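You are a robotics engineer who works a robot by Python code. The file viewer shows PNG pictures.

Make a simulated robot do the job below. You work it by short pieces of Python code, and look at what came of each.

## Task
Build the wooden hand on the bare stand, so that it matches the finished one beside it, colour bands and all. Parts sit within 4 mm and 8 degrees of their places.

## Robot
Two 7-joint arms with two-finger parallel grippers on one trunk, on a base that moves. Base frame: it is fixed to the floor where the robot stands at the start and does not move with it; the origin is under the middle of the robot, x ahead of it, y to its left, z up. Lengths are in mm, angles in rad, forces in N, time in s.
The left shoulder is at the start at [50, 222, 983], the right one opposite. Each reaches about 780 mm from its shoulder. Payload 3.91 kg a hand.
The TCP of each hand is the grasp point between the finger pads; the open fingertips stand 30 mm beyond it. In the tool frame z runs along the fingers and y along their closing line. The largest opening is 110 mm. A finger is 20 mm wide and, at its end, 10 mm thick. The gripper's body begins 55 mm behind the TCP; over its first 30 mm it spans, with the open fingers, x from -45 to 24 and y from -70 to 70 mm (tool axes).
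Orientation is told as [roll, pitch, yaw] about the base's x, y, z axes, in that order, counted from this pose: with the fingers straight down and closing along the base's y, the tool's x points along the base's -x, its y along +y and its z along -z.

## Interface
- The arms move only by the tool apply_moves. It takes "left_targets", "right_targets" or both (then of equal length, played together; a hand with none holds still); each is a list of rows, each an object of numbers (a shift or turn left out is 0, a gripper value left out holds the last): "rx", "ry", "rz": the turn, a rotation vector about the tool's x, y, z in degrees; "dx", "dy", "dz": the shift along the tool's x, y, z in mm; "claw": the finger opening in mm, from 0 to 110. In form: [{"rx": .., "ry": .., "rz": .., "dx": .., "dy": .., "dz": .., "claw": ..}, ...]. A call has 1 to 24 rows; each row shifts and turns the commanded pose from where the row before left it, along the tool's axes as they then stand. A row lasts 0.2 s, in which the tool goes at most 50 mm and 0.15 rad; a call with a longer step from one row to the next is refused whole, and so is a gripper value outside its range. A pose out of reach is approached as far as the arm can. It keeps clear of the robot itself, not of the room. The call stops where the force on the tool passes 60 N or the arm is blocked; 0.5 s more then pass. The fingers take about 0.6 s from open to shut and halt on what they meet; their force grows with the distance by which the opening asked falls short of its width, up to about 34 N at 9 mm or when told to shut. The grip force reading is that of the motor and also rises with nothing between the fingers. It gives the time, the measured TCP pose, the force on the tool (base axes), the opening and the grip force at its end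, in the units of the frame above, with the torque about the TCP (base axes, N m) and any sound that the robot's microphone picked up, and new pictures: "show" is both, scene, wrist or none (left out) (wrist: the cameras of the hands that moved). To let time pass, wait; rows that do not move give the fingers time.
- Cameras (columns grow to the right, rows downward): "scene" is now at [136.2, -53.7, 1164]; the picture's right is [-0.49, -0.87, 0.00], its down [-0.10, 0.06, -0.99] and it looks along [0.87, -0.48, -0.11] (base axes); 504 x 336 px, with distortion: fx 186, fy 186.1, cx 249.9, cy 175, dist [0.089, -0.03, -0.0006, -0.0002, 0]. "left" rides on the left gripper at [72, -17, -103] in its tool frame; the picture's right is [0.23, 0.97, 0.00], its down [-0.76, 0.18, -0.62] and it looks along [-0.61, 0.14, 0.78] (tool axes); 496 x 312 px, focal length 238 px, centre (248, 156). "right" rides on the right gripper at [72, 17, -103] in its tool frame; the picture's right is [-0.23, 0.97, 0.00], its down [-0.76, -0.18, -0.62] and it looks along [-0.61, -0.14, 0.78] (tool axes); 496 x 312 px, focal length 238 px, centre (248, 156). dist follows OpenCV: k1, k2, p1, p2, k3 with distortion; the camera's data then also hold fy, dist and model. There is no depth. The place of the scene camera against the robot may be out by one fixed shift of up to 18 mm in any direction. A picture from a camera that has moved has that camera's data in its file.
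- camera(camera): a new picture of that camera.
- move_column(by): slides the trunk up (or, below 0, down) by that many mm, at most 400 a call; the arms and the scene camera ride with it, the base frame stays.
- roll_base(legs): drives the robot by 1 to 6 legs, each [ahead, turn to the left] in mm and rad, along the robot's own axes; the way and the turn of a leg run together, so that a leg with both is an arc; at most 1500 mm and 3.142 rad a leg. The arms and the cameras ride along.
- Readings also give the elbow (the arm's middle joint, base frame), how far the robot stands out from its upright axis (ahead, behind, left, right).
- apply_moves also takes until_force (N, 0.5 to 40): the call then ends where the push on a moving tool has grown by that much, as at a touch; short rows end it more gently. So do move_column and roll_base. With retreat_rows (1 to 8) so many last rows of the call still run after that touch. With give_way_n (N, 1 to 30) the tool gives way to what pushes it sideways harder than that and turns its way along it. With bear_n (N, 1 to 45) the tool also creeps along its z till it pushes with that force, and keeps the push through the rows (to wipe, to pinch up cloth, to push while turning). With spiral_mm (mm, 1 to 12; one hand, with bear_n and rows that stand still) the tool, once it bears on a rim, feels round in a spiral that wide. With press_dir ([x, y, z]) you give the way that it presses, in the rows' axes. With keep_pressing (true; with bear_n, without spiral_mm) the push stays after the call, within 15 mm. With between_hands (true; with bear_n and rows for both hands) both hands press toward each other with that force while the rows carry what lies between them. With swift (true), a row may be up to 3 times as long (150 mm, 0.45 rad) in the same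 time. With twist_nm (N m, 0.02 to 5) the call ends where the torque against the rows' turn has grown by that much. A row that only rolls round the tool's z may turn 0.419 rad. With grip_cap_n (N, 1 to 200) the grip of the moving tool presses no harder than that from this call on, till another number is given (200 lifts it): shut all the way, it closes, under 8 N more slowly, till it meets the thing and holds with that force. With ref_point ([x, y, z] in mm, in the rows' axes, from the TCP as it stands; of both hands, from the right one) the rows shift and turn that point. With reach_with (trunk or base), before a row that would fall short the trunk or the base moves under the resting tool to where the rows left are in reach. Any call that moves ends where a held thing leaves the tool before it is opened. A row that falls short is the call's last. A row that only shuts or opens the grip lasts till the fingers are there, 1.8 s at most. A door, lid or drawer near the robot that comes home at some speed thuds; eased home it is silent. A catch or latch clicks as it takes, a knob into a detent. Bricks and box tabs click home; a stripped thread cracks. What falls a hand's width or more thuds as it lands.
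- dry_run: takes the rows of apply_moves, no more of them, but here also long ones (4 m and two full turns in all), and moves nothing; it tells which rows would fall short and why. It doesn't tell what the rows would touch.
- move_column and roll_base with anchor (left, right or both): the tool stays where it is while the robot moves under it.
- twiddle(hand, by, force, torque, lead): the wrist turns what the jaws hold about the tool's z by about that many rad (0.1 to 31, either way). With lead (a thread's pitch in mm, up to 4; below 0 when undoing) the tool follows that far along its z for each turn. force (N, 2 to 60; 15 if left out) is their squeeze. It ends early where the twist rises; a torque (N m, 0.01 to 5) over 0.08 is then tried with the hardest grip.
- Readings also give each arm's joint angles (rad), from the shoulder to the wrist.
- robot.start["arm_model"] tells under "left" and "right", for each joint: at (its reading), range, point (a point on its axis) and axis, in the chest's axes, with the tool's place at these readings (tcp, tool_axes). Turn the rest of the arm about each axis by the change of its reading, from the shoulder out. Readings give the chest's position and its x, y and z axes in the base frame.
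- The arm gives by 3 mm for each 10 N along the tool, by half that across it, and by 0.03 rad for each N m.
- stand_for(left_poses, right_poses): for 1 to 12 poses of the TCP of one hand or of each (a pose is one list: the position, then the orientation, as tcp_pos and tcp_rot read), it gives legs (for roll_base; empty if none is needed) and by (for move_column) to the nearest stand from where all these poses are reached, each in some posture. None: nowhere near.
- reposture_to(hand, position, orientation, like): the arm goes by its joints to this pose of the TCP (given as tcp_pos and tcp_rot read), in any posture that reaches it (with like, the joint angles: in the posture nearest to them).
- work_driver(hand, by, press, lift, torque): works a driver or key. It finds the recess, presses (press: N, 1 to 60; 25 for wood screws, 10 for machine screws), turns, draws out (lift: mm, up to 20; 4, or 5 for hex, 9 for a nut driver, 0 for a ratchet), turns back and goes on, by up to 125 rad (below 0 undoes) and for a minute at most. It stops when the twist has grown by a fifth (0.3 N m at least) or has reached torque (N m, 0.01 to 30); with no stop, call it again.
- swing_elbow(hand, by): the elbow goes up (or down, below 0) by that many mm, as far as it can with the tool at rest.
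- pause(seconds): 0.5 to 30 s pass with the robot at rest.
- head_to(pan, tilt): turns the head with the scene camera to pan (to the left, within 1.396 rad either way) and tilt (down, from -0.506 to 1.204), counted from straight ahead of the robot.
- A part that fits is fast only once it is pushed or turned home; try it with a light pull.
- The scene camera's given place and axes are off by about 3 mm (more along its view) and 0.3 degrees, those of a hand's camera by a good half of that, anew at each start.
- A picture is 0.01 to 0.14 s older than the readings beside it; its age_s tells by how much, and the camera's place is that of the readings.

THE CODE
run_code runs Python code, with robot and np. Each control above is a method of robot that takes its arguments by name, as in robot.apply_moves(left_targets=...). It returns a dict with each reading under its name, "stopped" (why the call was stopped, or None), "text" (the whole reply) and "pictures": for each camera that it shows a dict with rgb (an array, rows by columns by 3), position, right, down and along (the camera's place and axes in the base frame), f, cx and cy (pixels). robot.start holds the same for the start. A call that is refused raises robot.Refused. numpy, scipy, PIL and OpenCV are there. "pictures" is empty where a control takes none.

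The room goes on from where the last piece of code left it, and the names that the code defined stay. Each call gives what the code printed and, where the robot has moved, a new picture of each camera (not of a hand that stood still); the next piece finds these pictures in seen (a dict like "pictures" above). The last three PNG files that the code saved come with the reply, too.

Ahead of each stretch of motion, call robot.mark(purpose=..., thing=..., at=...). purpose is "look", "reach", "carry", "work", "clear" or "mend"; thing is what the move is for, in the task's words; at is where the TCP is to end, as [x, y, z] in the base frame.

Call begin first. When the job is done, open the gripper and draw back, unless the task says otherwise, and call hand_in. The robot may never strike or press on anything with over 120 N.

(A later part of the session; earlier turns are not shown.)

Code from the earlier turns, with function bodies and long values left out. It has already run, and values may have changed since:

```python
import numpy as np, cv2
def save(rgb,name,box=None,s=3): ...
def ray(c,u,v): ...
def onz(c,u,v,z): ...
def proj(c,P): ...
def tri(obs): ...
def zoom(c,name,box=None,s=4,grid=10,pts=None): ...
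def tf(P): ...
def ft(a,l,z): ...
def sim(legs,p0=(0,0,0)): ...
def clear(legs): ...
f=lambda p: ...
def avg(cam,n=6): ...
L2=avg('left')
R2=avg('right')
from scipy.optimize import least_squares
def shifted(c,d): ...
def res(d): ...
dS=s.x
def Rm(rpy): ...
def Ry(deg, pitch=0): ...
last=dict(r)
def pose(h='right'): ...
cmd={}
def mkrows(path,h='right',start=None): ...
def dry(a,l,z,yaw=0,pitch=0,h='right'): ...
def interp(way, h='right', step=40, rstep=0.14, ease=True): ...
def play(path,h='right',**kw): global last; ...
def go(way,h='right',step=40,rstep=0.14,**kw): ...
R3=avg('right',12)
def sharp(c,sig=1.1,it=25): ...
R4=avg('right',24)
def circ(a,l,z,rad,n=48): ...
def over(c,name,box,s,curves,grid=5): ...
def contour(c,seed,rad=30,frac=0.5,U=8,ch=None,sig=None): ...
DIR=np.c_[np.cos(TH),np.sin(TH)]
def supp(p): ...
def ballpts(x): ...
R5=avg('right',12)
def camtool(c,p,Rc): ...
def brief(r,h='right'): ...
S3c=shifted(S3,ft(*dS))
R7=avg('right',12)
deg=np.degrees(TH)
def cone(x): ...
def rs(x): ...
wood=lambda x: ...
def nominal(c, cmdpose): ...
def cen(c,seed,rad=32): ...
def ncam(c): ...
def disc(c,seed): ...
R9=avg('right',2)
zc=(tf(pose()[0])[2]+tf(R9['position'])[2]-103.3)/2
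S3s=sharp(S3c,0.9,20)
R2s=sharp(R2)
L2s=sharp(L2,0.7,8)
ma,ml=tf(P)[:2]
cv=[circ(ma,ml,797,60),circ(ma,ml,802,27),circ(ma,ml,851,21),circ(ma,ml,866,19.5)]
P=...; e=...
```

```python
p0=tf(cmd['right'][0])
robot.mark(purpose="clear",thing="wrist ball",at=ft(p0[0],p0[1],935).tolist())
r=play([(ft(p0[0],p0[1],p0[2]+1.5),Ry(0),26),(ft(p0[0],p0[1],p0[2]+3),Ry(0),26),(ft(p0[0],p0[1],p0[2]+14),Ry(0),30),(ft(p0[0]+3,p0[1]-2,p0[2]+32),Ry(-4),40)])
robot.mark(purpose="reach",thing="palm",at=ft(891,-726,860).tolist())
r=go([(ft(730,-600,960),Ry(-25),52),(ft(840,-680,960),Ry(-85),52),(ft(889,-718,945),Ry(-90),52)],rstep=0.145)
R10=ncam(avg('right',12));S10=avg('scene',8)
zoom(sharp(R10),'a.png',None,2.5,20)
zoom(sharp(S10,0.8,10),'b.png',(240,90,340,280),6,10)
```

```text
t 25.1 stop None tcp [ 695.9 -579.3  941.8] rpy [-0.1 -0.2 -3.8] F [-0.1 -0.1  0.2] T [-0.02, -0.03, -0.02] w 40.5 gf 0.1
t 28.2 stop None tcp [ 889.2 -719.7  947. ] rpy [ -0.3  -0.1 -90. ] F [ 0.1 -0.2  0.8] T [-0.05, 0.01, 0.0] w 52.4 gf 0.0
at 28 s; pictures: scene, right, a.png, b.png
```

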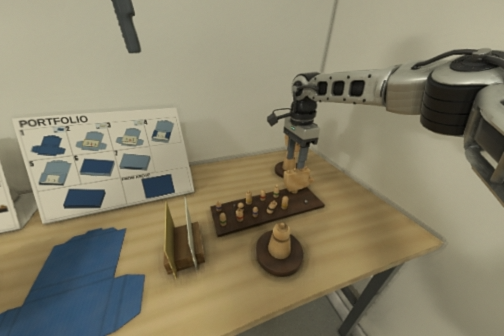

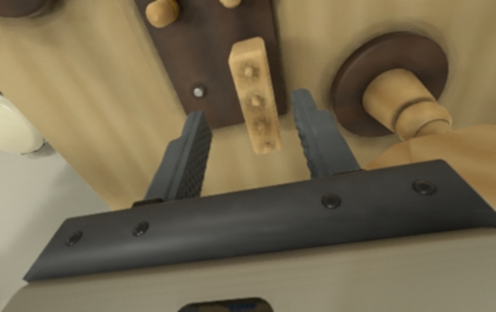

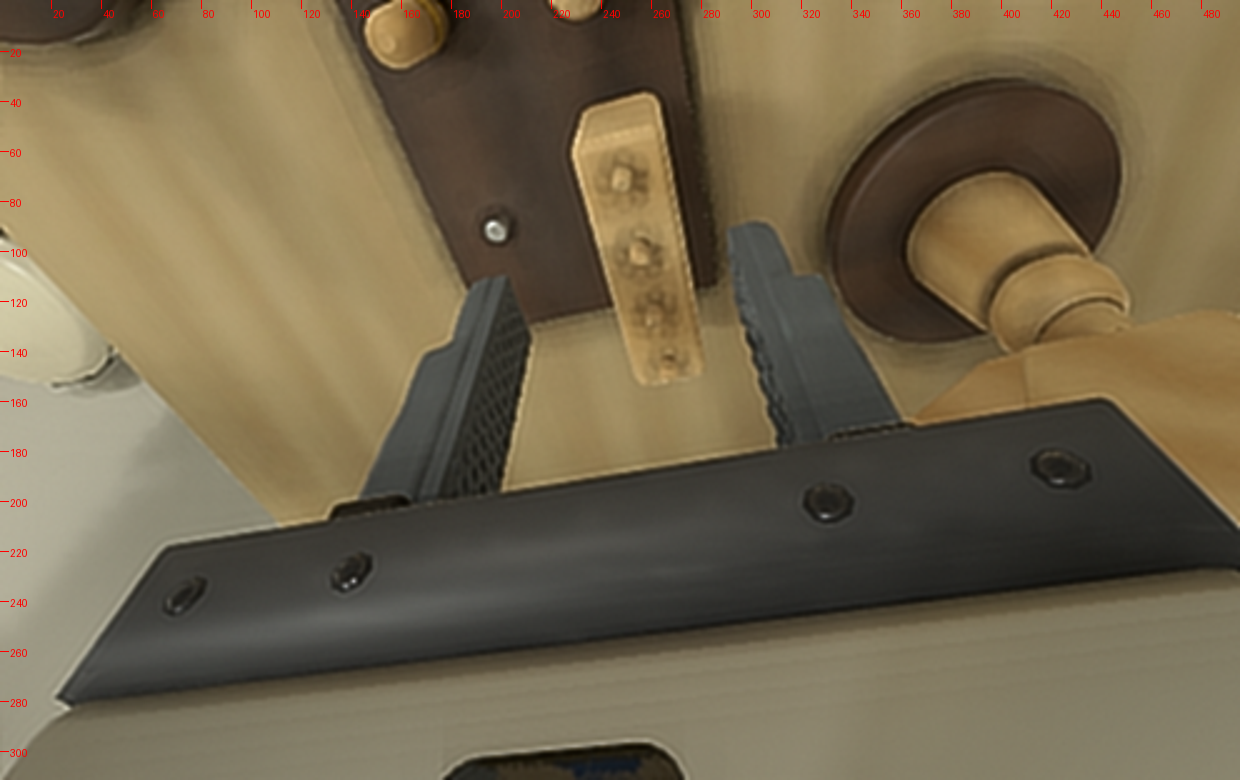

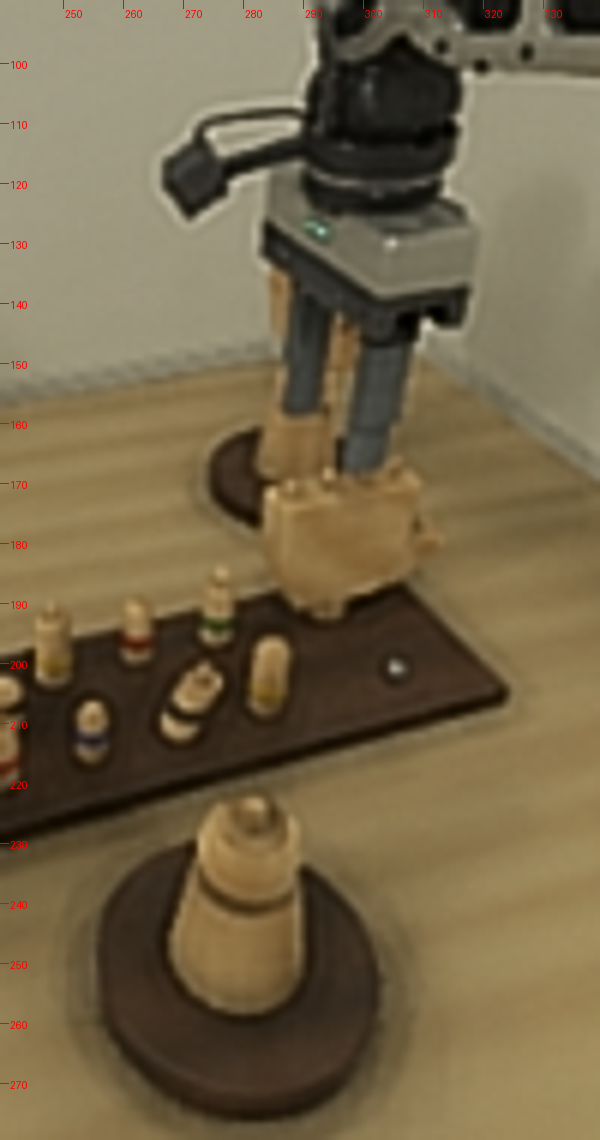

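```python
R10=ncam(avg('right',24))
print(tf(R10['position']),tf(seen['right']['position']))
zoom(sharp(R10),'a.png',(210,25,300,165),8,5)
R4n=dict(R4,position=ft(822,-719,888)+Ry(0)@np.array([72,17,-103.]))
R5n=dict(R5,position=ft(828.6,-717,856)+Ry(0)@np.array([72,17,-103.]))
zoom(sharp(R4),'b.png',(185,125,315,205),8,5)
zoom(sharp(S10,0.9,20),'c.png',(278,160,318,200),20,5)
```

```text
[ 906. -646. 1048.] [ 907.9 -646.4 1049.5]
at 28 s; pictures: a.png, b.png, c.png
```

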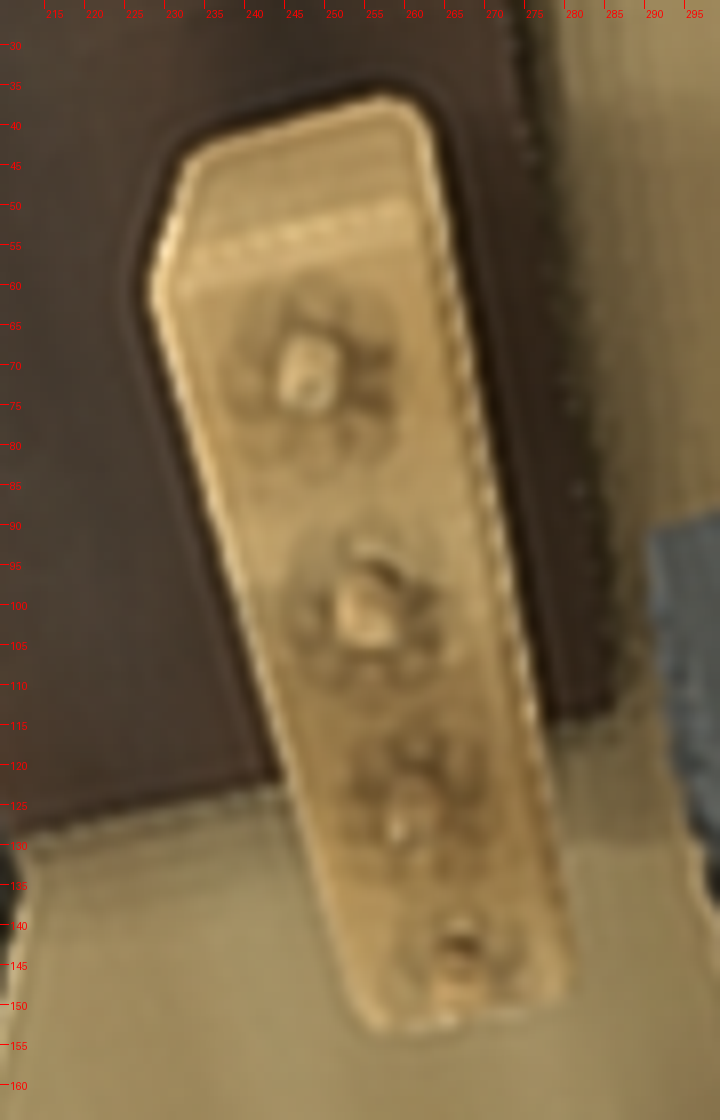

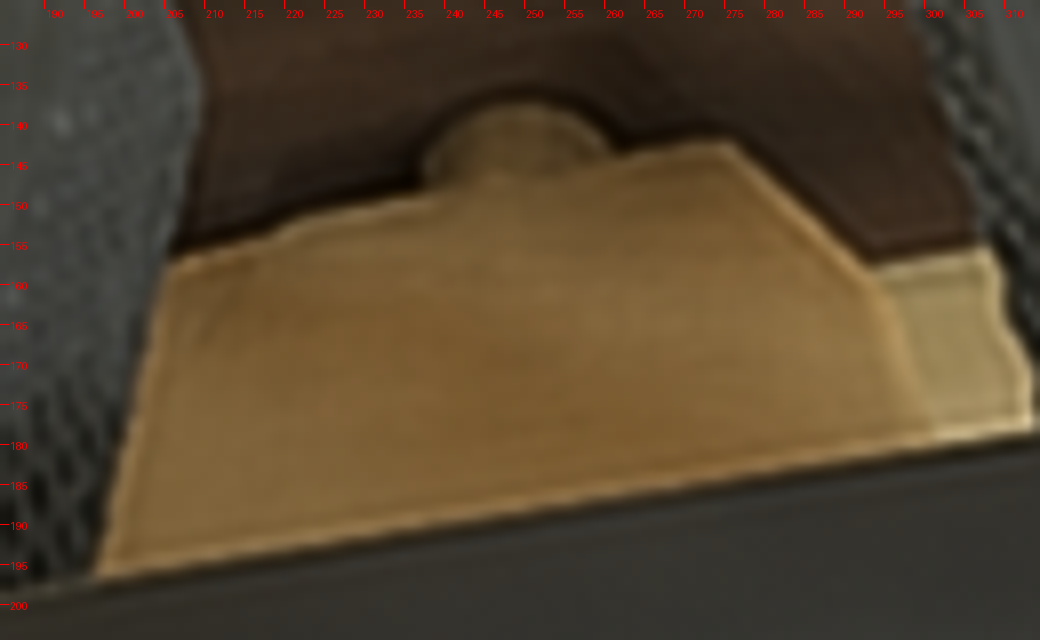

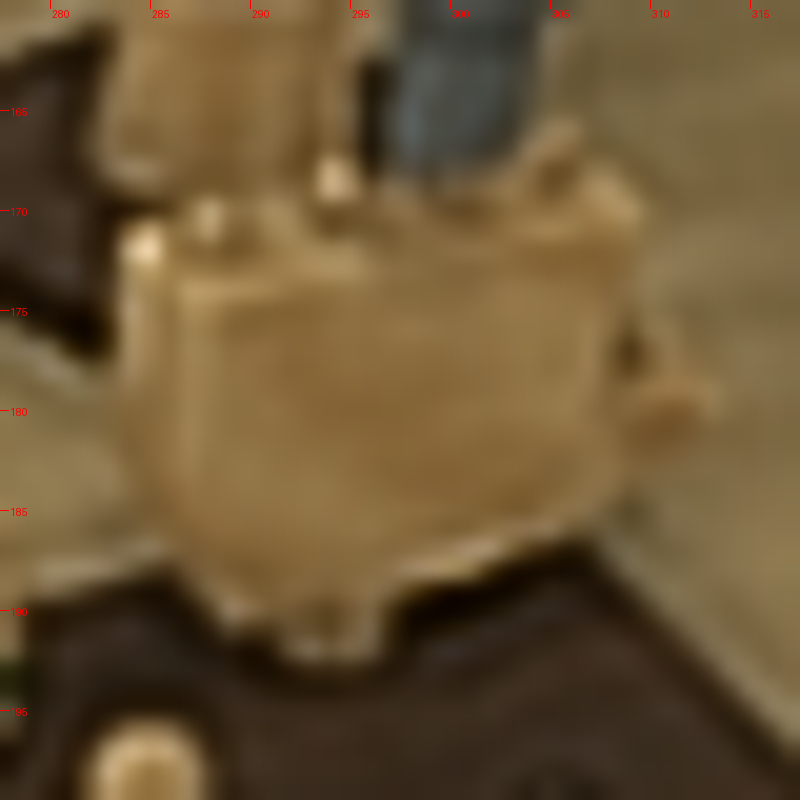

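```python
R10m=dict(R10,position=ft(906.7,-646.4,1049))
for k,o in dict(p1=[(R10m,248.3,73),(S3c,288,169.5),(L2,33,72.5),(R2,223.5,99)],p2=[(R10m,255.3,103.5),(S3c,294.3,168),(L2,20,69.7),(R2,212.5,101.5)],p3=[(R10m,260.5,127.5),(S3c,300.3,167.3),(L2,7,67.3),(R2,202,104)],p4=[(R10m,266.7,149.5),(S3c,305.7,166),(R2,192,105)],
  pin=[(R10m,197.7,91),(R4n,225.3,92.5),(R5n,213.5,102.5),(S3c,305.4,200.8)],
  cA=[(R10m,230,60),(S3c,286,173.5),(L2,40,66),(R2,228.5,91)],cB=[(R10m,264,52),(L2,42,77.5),(R2,230,100)]).items():
    P,e=tri(o);print(k,tf(P),e)
for z in (881,884):
    print([tf(onz(R10m,u,v,z)).round(1).tolist() for u,v in [(228.3,62),(244.3,122),(252.5,150),(264.5,52),(277.3,114),(281,148)]])
# neck
def arc(c,pts,z,rad=None):
    q=np.array([tf(onz(c,u,v,z))[:2] for u,v in pts]); 
    s=least_squares(lambda x:np.hypot(*(q-x[:2]).T)-(x[2] if rad is None else rad),[*q.mean(0)+[8,0],12]);return s.x,np.std(s.fun).round(2)
n4=[(237,146.5),(237.6,143.5),(240,140.3),(244,137.8),(250,136.8),(255,137.8),(258.5,140),(261,143)]
n5=[(230.5,158),(233,154),(238,151.5),(244,150.8),(250,152),(255,155),(258,159)]
for z in (795,797):
    print(arc(R4n,n4,z),arc(R5n,n5,z),arc(R4n,n4,z,12.5),arc(R5n,n5,z,12.5))
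```

```text
p1 [ 892.2 -702.5  889.3] [array([-1.5,  2.2]), array([-0.1,  0.4]), array([0.1, 0.9]), array([0.2, 0.1])]
p2 [ 892.2 -725.2  889.9] [array([-1.3,  1.9]), array([-0.3,  0.5]), array([-0.2,  1. ]), array([0.1, 0.1])]
p3 [ 892.5 -747.5  888.9] [array([-0.1,  2.3]), array([-0.4,  0.3]), array([0.2, 0.5]), array([-0.1, -0.3])]
p4 [ 892.6 -768.6  889.1] [array([-1.3,  1. ]), array([-0.3,  0.4]), array([-0.1,  0.8])]
pin [ 826.1 -741.   798.6] [array([0.1, 1.7]), array([-1.3, -0.3]), array([ 1.8, -0. ]), array([-0.5,  0.1])]
cA [ 880.9 -691.3  882.4] [array([-3.1, -0.8]), array([0.2, 0.6]), array([0.3, 1.9]), array([-0.6,  0.2])]
cB [ 904.  -694.6  877. ] [array([-3. ,  1.8]), array([1.6, 0.4]), array([-0.5,  1. ])]
[[881.1, -693.6, 881.0], [880.5, -742.2, 881.0], [880.8, -771.7, 881.0], [906.6, -692.9, 881.0], [907.8, -741.1, 881.0], [905.8, -775.2, 881.0]]
[[881.6, -692.8, 884.0], [881.0, -740.5, 884.0], [881.3, -769.4, 884.0], [906.6, -692.0, 884.0], [907.7, -739.4, 884.0], [905.8, -772.9, 884.0]]
(array([ 890.1, -733.6,   12.7]), np.float64(0.04)) (array([ 889.1, -735.1,   13. ]), np.float64(0.18)) (array([ 889.8, -733.6,   12. ]), np.float64(0.1)) (array([ 888.4, -735. ,   12. ]), np.float64(0.25))
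(array([ 888.7, -733.3,   12.6]), np.float64(0.04)) (array([ 887.4, -734.7,   12.9]), np.float64(0.18)) (array([ 888.5, -733.2,   12. ]), np.float64(0.06)) (array([ 887. , -734.6,   12. ]), np.float64(0.21))
at 28 s; pictures: none, as the robot has not moved
```

```python
print([tf(onz(R10,u,v,889.5)).round(1).tolist() for u,v in [(248.3,73),(255.3,103.5),(260.5,127.5),(266.7,149.5)]])
robot.mark(purpose="reach",thing="palm",at=ft(891.5,-726,862).tolist())
r=go([(ft(891.5,-724,915),Ry(-90),44),(ft(891.5,-726,875),Ry(-90),42),(ft(891.5,-726,862),Ry(-90),40)],step=22)
R11=ncam(avg('right',12))
print(tf(R11['position']),tf(avg('right',1)['position']))
zoom(sharp(R11),'a.png',(170,40,340,200),6,10)
```

```text
[[892.9, -700.5, 889.5], [892.8, -723.2, 889.5], [892.4, -744.1, 889.5], [893.3, -766.3, 889.5]]
t 29.8 stop None tcp [ 893.2 -726.9  862.8] rpy [  0.   -0.1 -89.9] F [-0.  -0.3 -0.4] T [-0.03, 0.01, 0.0] w 40.2 gf 0.0
[ 908.5 -654.   965. ] [ 908.7 -653.5  965.8]
at 30 s; pictures: scene, right, a.png
```

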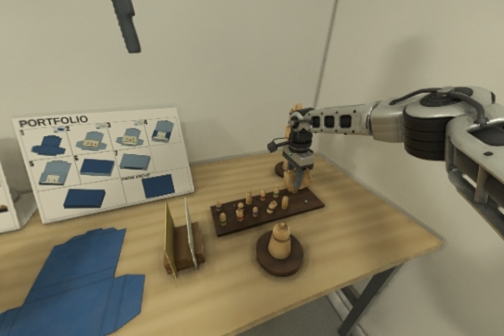

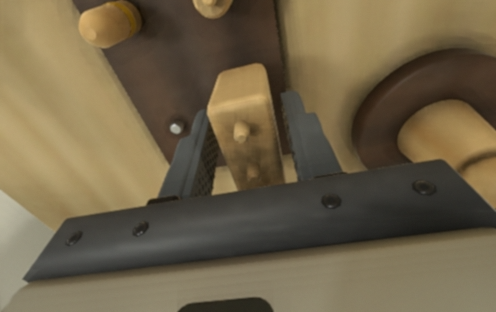

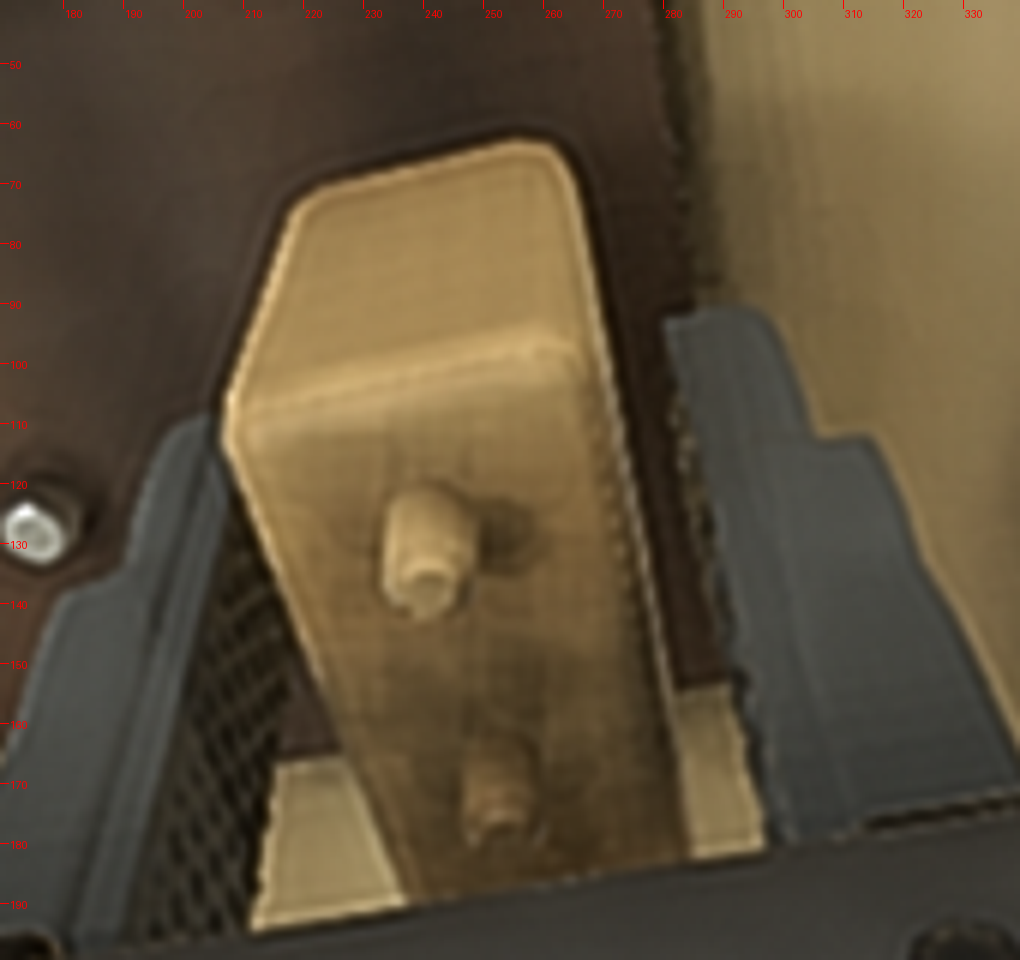

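```python
for o in ([(R10,248.3,73),(R11,240.7,137)],[(R10,255.3,103.5),(R11,253.3,176.5)],[(R10,248.3,69.5),(R11,241.7,126)],[(R10,255,98.5),(R11,253.3,167)],[(R10,197.7,91),(R11,175,128.5)]):
    P,e=tri(o);print(tf(P),e)
r=play([(ft(891.5,-726,862),Ry(-90),0)])
R12=ncam(avg('right',8))
robot.mark(purpose="carry",thing="palm",at=ft(683,-578,950).tolist())
r=play([(ft(891.5,-726,z),Ry(-90),0) for z in (864,867,871,876,882)],until_force=20)
R13=ncam(avg('right',8)) if cmd['right'] else avg('right',8)
zoom(sharp(R12),'a.png',(170,40,340,200),5,10)
zoom(sharp(R13),'b.png',(170,40,340,200),5,10)
```

```text
[ 894.3 -699.   894.9] [array([1.7, 0.2]), array([-3. , -0.3])]
[ 893.8 -723.   890.5] [array([1.4, 0. ]), array([-2.3, -0. ])]
[ 894.3 -699.6  886.4] [array([1.8, 0.2]), array([-3. , -0.3])]
[ 894.2 -720.9  886.7] [array([1.6, 0. ]), array([-2.5, -0. ])]
[ 829.4 -736.8  805.4] [array([1.1, 0.7]), array([-1.5, -0.9])]
t 30.4 stop None tcp [ 893.8 -726.4  860.9] rpy [  0.3   0.  -89.9] F [ 2.5 -0.8 -0.3] T [-0.04, -0.14, 0.0] w 25.2 gf 33.7
t 31.9 stop None tcp [ 891.7 -726.9  883.5] rpy [ -0.1   0.  -90. ] F [ 0.2 -0.6 -0.3] T [0.04, -0.02, -0.02] w 25.4 gf 33.9
at 32 s; pictures: scene, right, a.png, b.png
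```

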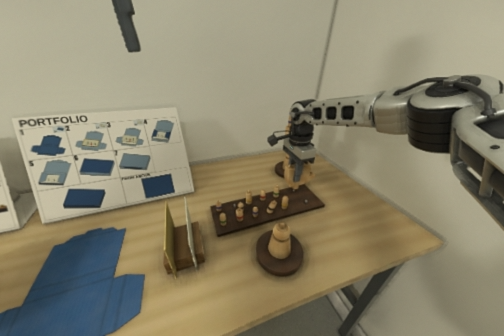

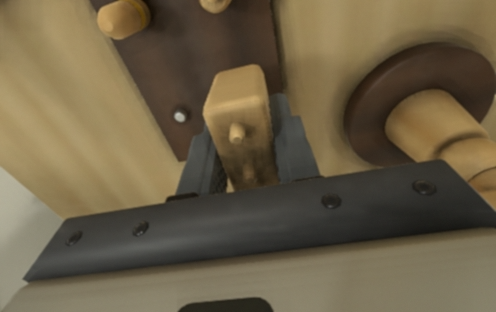

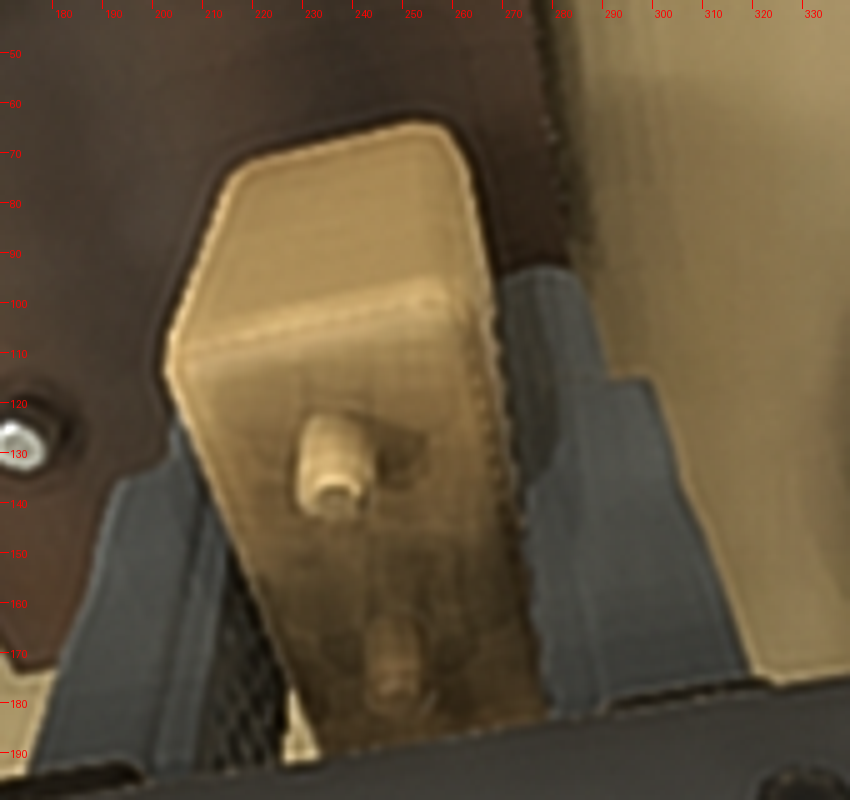

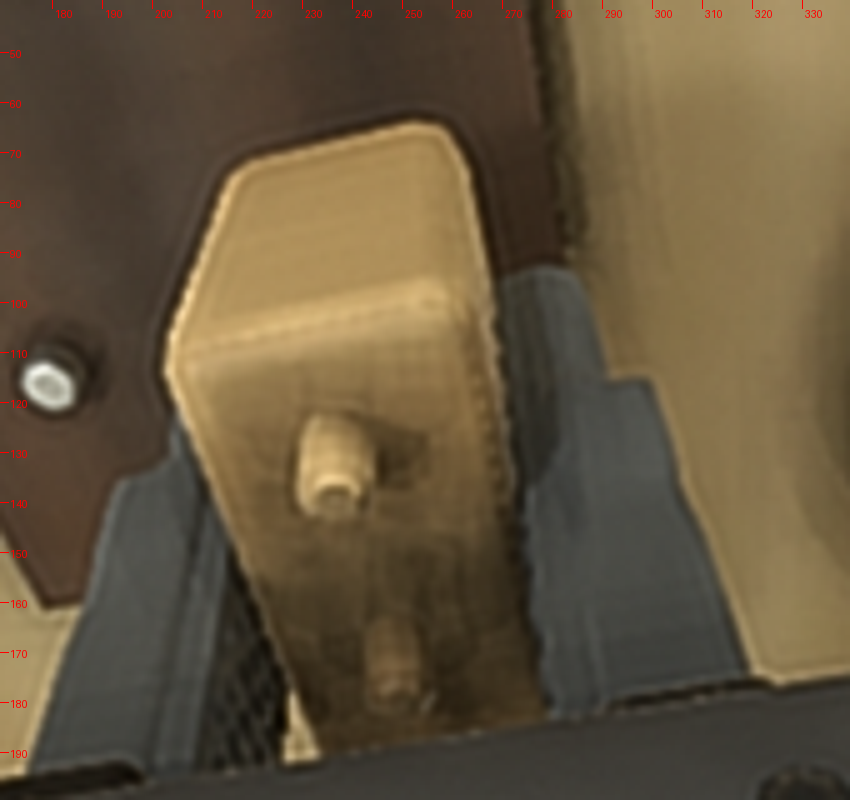

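```python
robot.mark(purpose="carry",thing="palm",at=ft(703,-578,949).tolist())
r=go([(ft(870,-722,915),Ry(-90),0),(ft(810,-690,975),Ry(-108),0),(ft(715,-592,982),Ry(-172),0),(ft(702.5,-578,967),Ry(-178),0)],step=35,rstep=0.13)
R14=ncam(avg('right',12));S14=avg('scene',12)
print(tf(R14['position']),tf(avg('right',1)['position']))
zoom(sharp(R14),'a.png',(150,0,350,190),5.5,10)
zoom(sharp(S14,0.9,20),'b.png',(250,165,320,280),9,5)
```

```text
t 35.3 stop None tcp [ 702.5 -577.7  968.4] rpy [   0.1   -0.2 -177.8] F [-0.2 -0.7 -1.8] T [-0.03, -0.01, 0.0] w 25.4 gf 34.2
[ 775.  -592.5 1070. ] [ 776.4 -591.9 1070.6]
at 35 s; pictures: scene, right, a.png, b.png
```

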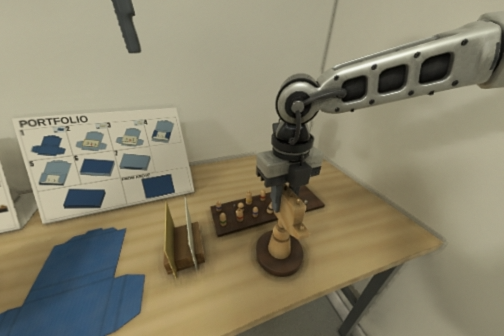

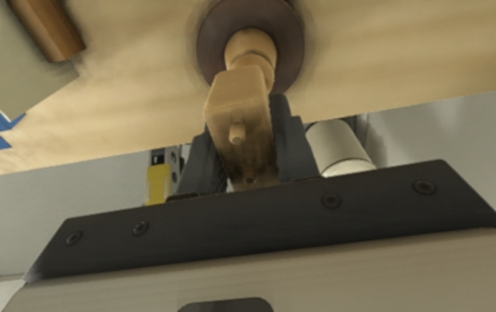

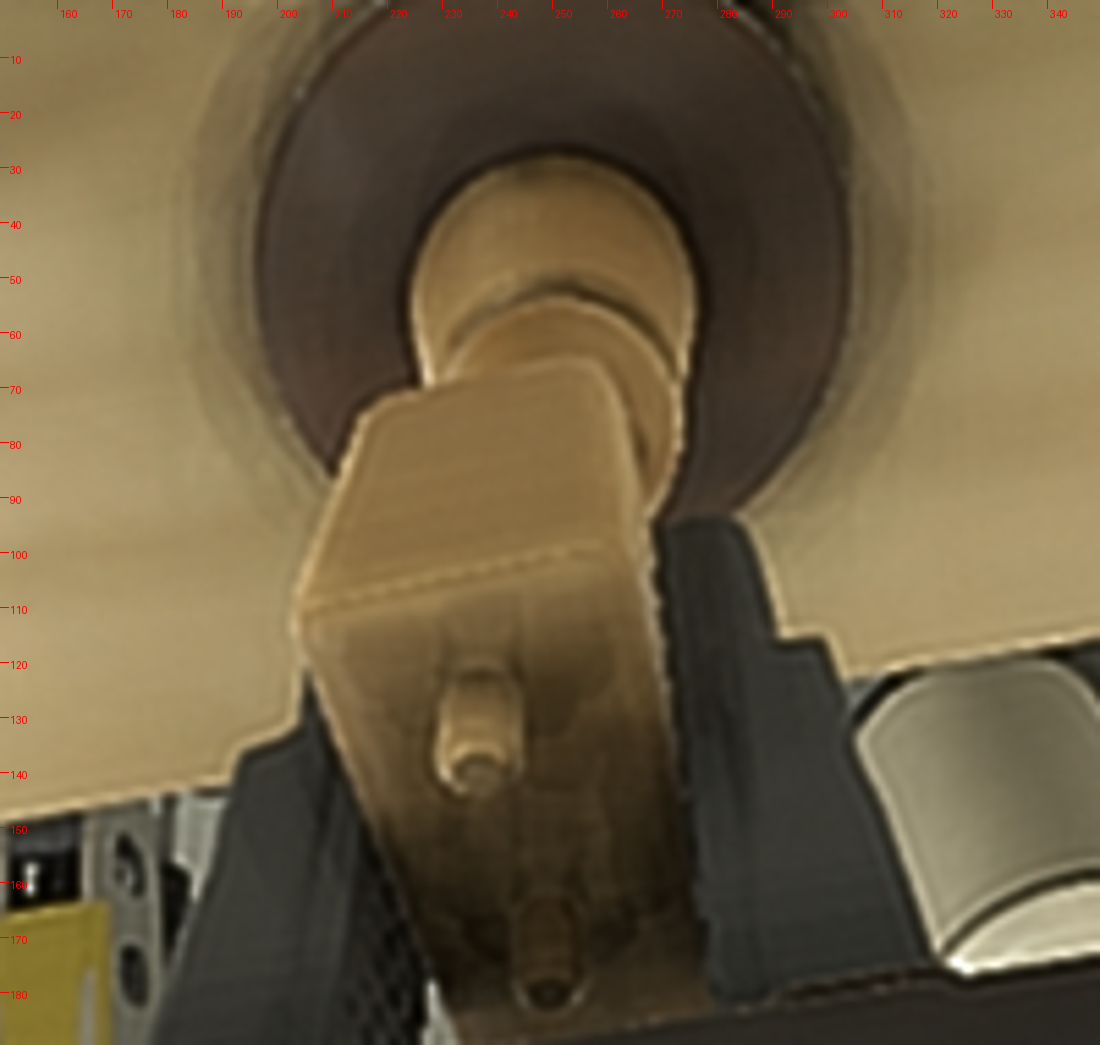

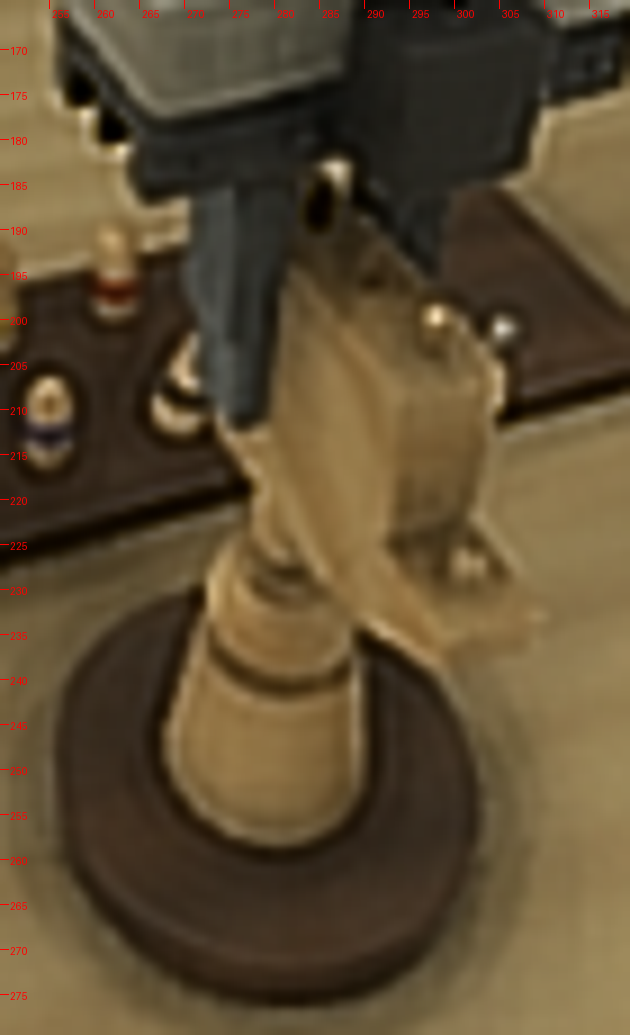

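```python
c14=contour(R14,(250,38),32,0.4,ch=wood); c14=c14[c14[:,1]<60]
m=(deg>185)|(deg<0.5)
s=least_squares(lambda x:(supp(proj(R14,circ(x[0],x[1],802.6,x[2])))-supp(c14))[m],[695,-577,27]);print('cone',s.x,np.std(s.fun))
bp=np.array([(230.5,67),(234,60.5),(240,55.7),(246,53.3),(251,52.7),(257,53.7),(263,57),(268,61.5),(272,68),(273.8,76),(273,84),(270,91)])
for zc in (866,868):
  def rb(x):
    h=supp(proj(R14,ballpts([x[0],x[1],zc,x[2],x[2]]))); return ((bp@DIR.T)-h).max(1)
  s=least_squares(rb,[694,-577,19.5]);print('ball',zc,s.x,np.std(s.fun))
for dz in (27,28.5,30,32):
    p1=tf(onz(R14,236.5,139,967+dz));p2=tf(onz(R14,249.3,178.5,967+dz));print(dz,p1,p2,np.linalg.norm(p2-p1).round(1),p1+1.5*(p2-p1))
S14c=shifted(S14,ft(*dS))
over(sharp(S14c,0.9,20),'a.png',(265,205,305,250),20,[circ(695.4,-577.7,882,13.5),circ(695.4,-577.7,868,19.5),circ(695.4,-577.7,900,12.7),circ(695.4,-577.7,893,4)])
```

```text
cone [ 697.5 -579.5   28.6] 0.2515399744772454
ball 866 [ 699.8 -580.4   20. ] 0.26609865554500844
ball 868 [ 700.5 -580.5   19.8] 0.26609865553393425
27 [ 724.5 -578.1  994. ] [ 702.7 -579.   994. ] 21.8 [ 691.9 -579.4  994. ]
28.5 [ 725.5 -578.4  995.5] [ 704.2 -579.3  995.5] 21.4 [ 693.5 -579.7  995.5]
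30 [ 726.5 -578.7  997. ] [ 705.6 -579.5  997. ] 20.9 [ 695.1 -579.9  997. ]
32 [ 727.8 -579.1  999. ] [ 707.5 -579.9  999. ] 20.4 [ 697.3 -580.3  999. ]
at 35 s; pictures: a.png
```

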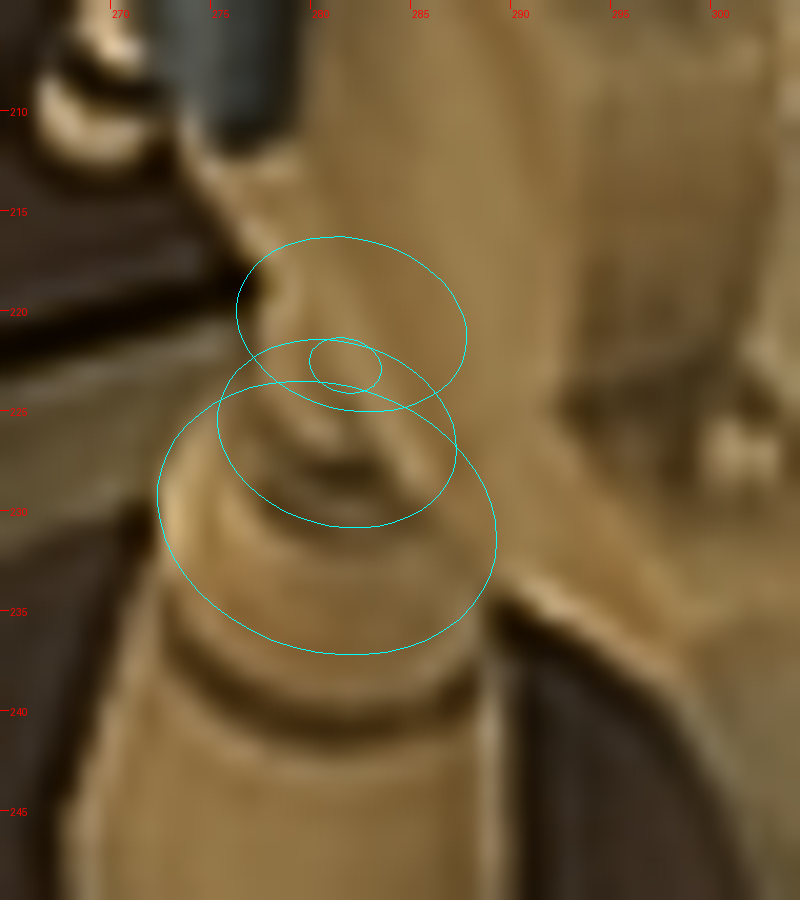

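```python
robot.mark(purpose="carry",thing="palm",at=ft(708.3,-578.5,949).tolist())
path=[(ft(705.5,-578.3,966.5),Ry(-178),0),(ft(708.3,-578.5,965),Ry(-178),0)]+[(ft(708.3,-578.5,z),Ry(-178),0) for z in np.arange(963.5,944,-1.5)]
r=play(path,until_force=6)
R15=avg('right',8);S15=avg('scene',8)
print(tf(R15['position']))
zoom(sharp(R15),'a.png',(150,0,350,190),4.5,10)
zoom(sharp(S15,0.9,20),'b.png',(250,165,320,280),8,5)
```

```text
t 39.1 stop stopped in row 15 (right hand): the force on the tool changed by as much as was asked; the commanded pose now lies on the row's line, as far along as the tool got tcp [ 708.7 -577.9  949.6] rpy [  -0.1   -0.2 -177.7] F [-0.9  0.4  0. ] T [0.03, 0.06, 0.03] w 25.4 gf 34.0
   ['heard: snap', "stopped in row 15 (right hand): the force on the tool changed by as much as was asked; the commanded pose now lies on the row's line, as far along as the tool got"]
[ 782.1 -592.7 1051.1]
at 39 s; pictures: scene, right, a.png, b.png
```

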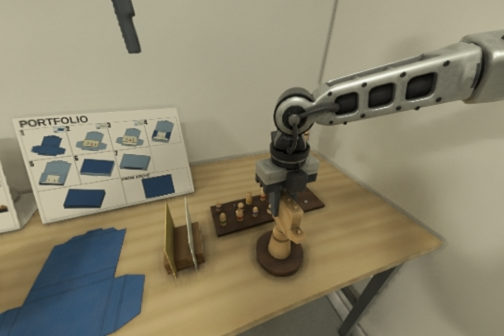

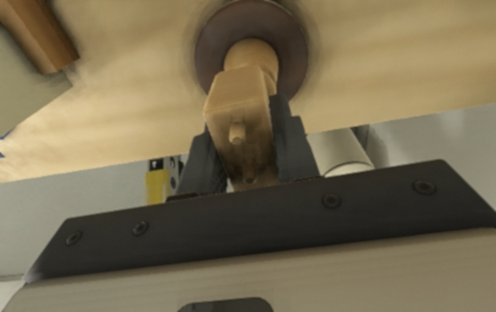

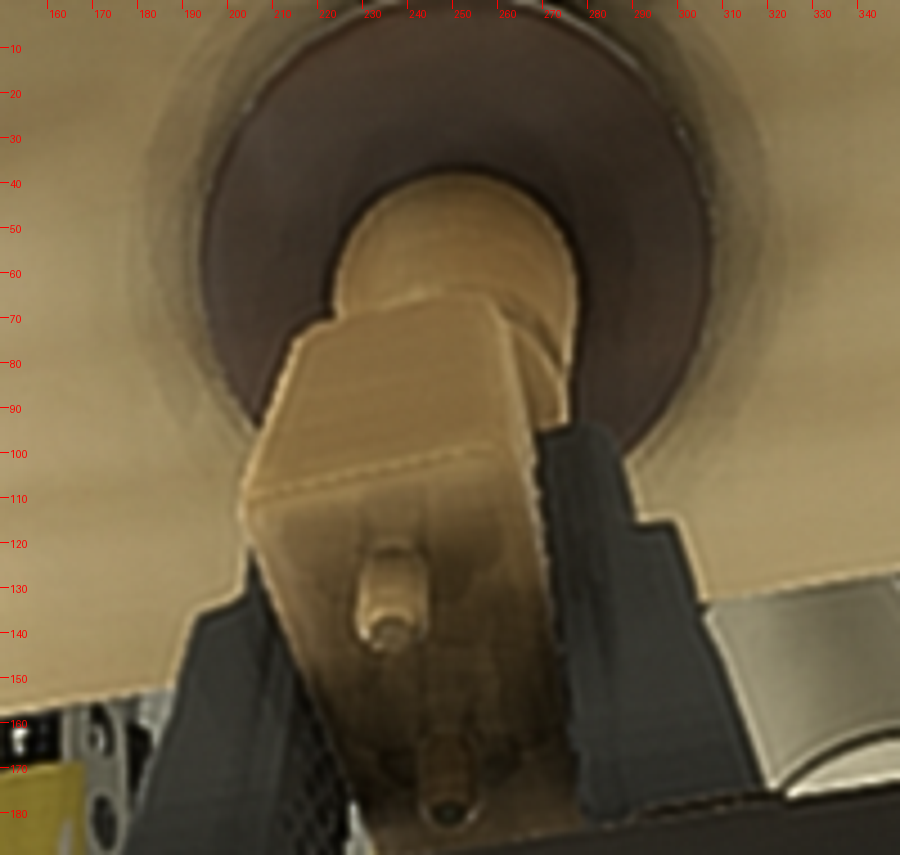

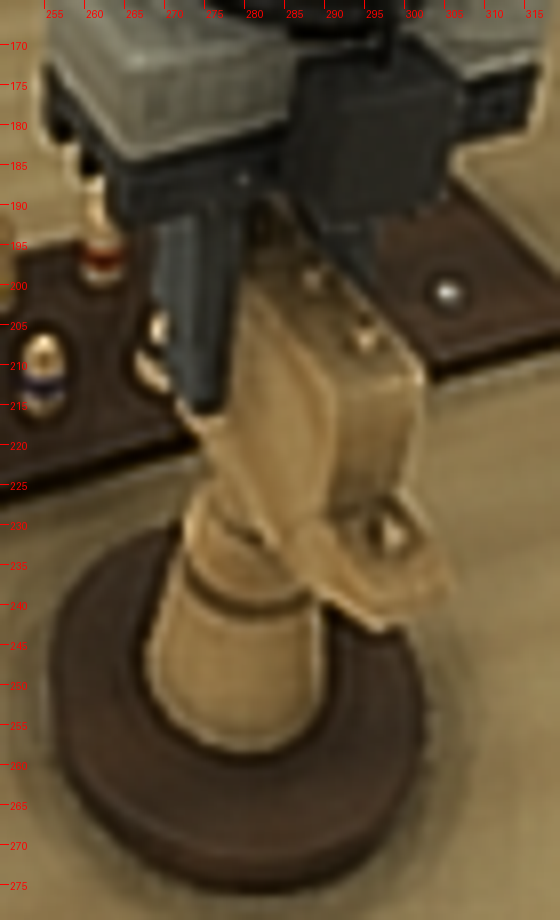

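```python
cmd['right']=(ft(708.3,-578.5,948.7),Ry(-178))
robot.mark(purpose="clear",thing="palm",at=ft(708.3,-578.5,1018).tolist())
r=play([(ft(708.3,-578.5,z),Ry(-178),w) for z,w in [(948.7,40),(950,40),(965,40),(995,40),(1018,40)]])
robot.mark(purpose="reach",thing="thumb's lower part (black band)",at=ft(824,-618,836).tolist())
r=go([(ft(760,-590,1018),Ry(-152),40),(ft(815,-608,950),Ry(-108),40),(ft(824,-612,895),Ry(-90),40)],step=35)
R16=ncam(avg('right',16));S16=avg('scene',16)
print(tf(R16['position']),tf(avg('right',1)['position']))
zoom(sharp(R16),'a.png',None,2.5,20)
zoom(sharp(S16,0.9,20),'b.png',(250,165,320,280),8,5)
```

```text
t 40.5 stop None tcp [ 710.3 -578.8 1015.1] rpy [  -0.1   -0.2 -177.7] F [-0.2 -0.7 -0.3] T [0.01, -0.01, 0.0] w 40.6 gf 0.1
t 43.6 stop None tcp [ 825.7 -611.   893.9] rpy [ -0.1   0.1 -89.9] F [-1.5  0.3  0.4] T [-0.0, -0.01, -0.01] w 40.6 gf 0.0
[ 841. -540.  998.] [ 842.1 -538.8  997.7]
at 44 s; pictures: scene, right, a.png, b.png
```

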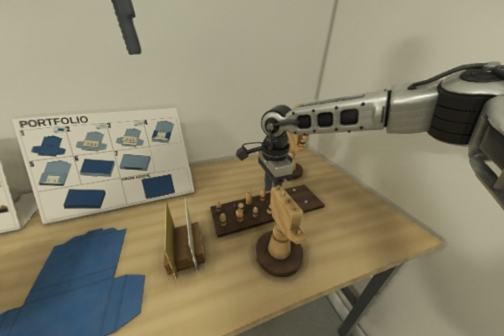

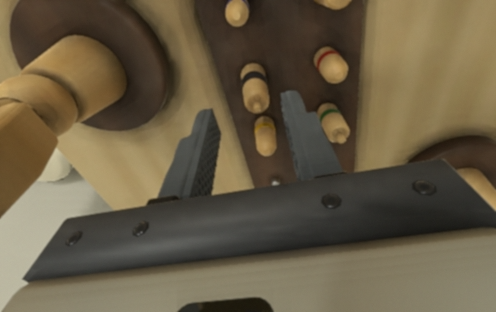

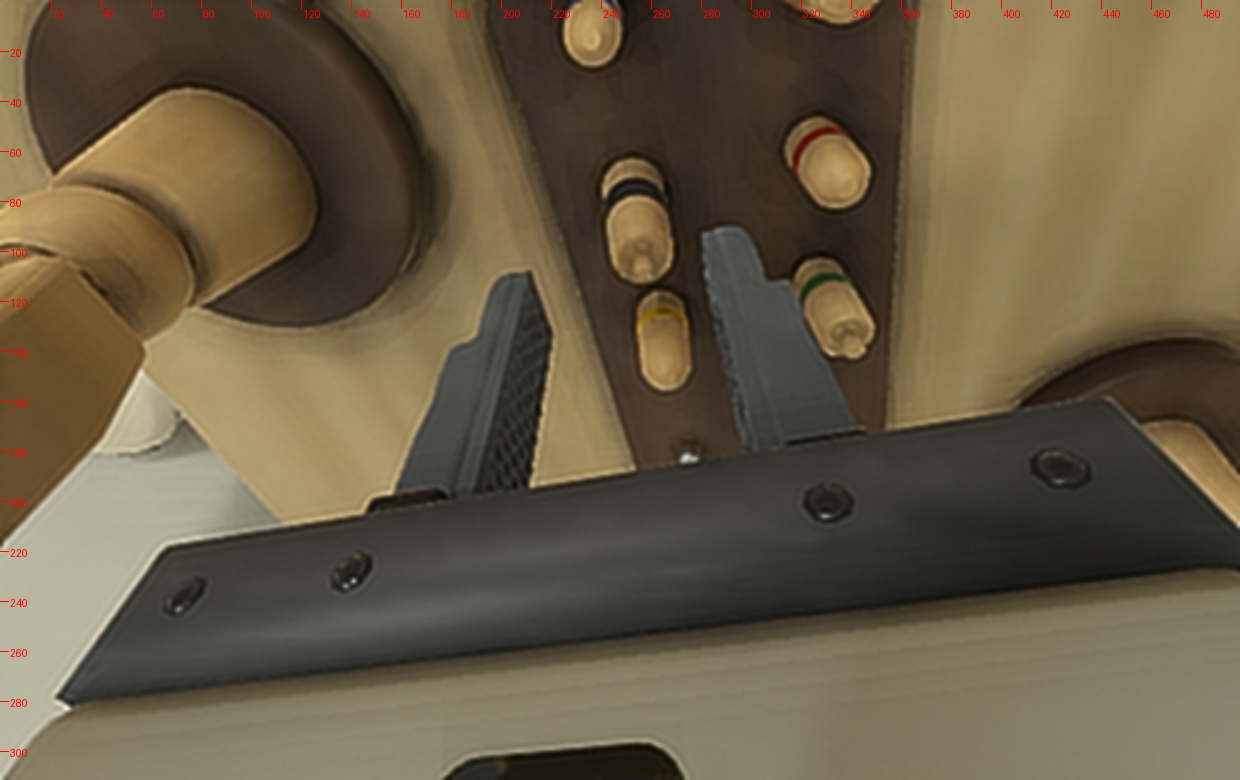

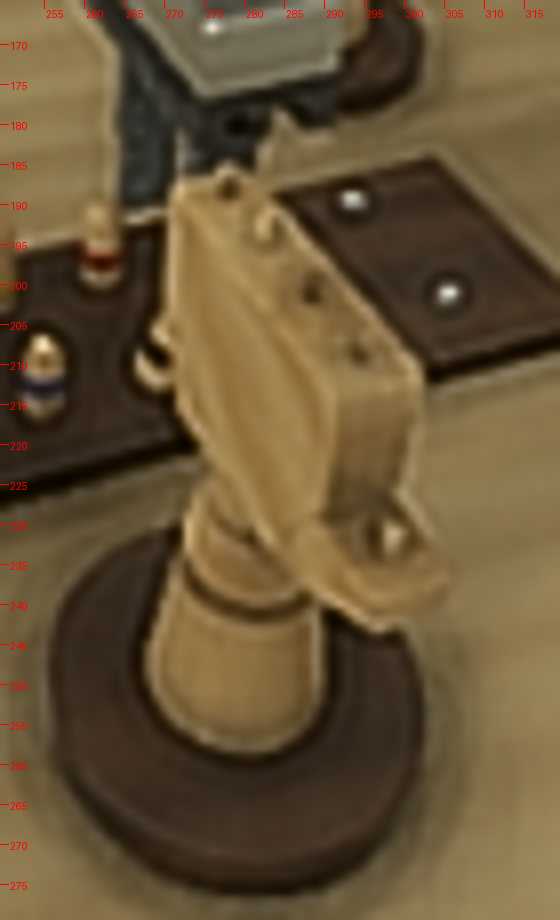

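```python
R16=ncam(avg('right',24))
zoom(sharp(R16),'a.png',(215,0,365,165),7,5)
zoom(sharp(R7),'b.png',(280,105,410,190),9,5)
zoom(sharp(R5),'c.png',(300,20,496,175),6,10)
print(last['right_joint angles'],tf(last['right_elbow']))
```

```text
[1.805, 0.691, -2.0, 1.457, -1.353, 1.321, -0.857] [ 600.8 -780.1 1152.8]
at 44 s; pictures: a.png, b.png, c.png
```

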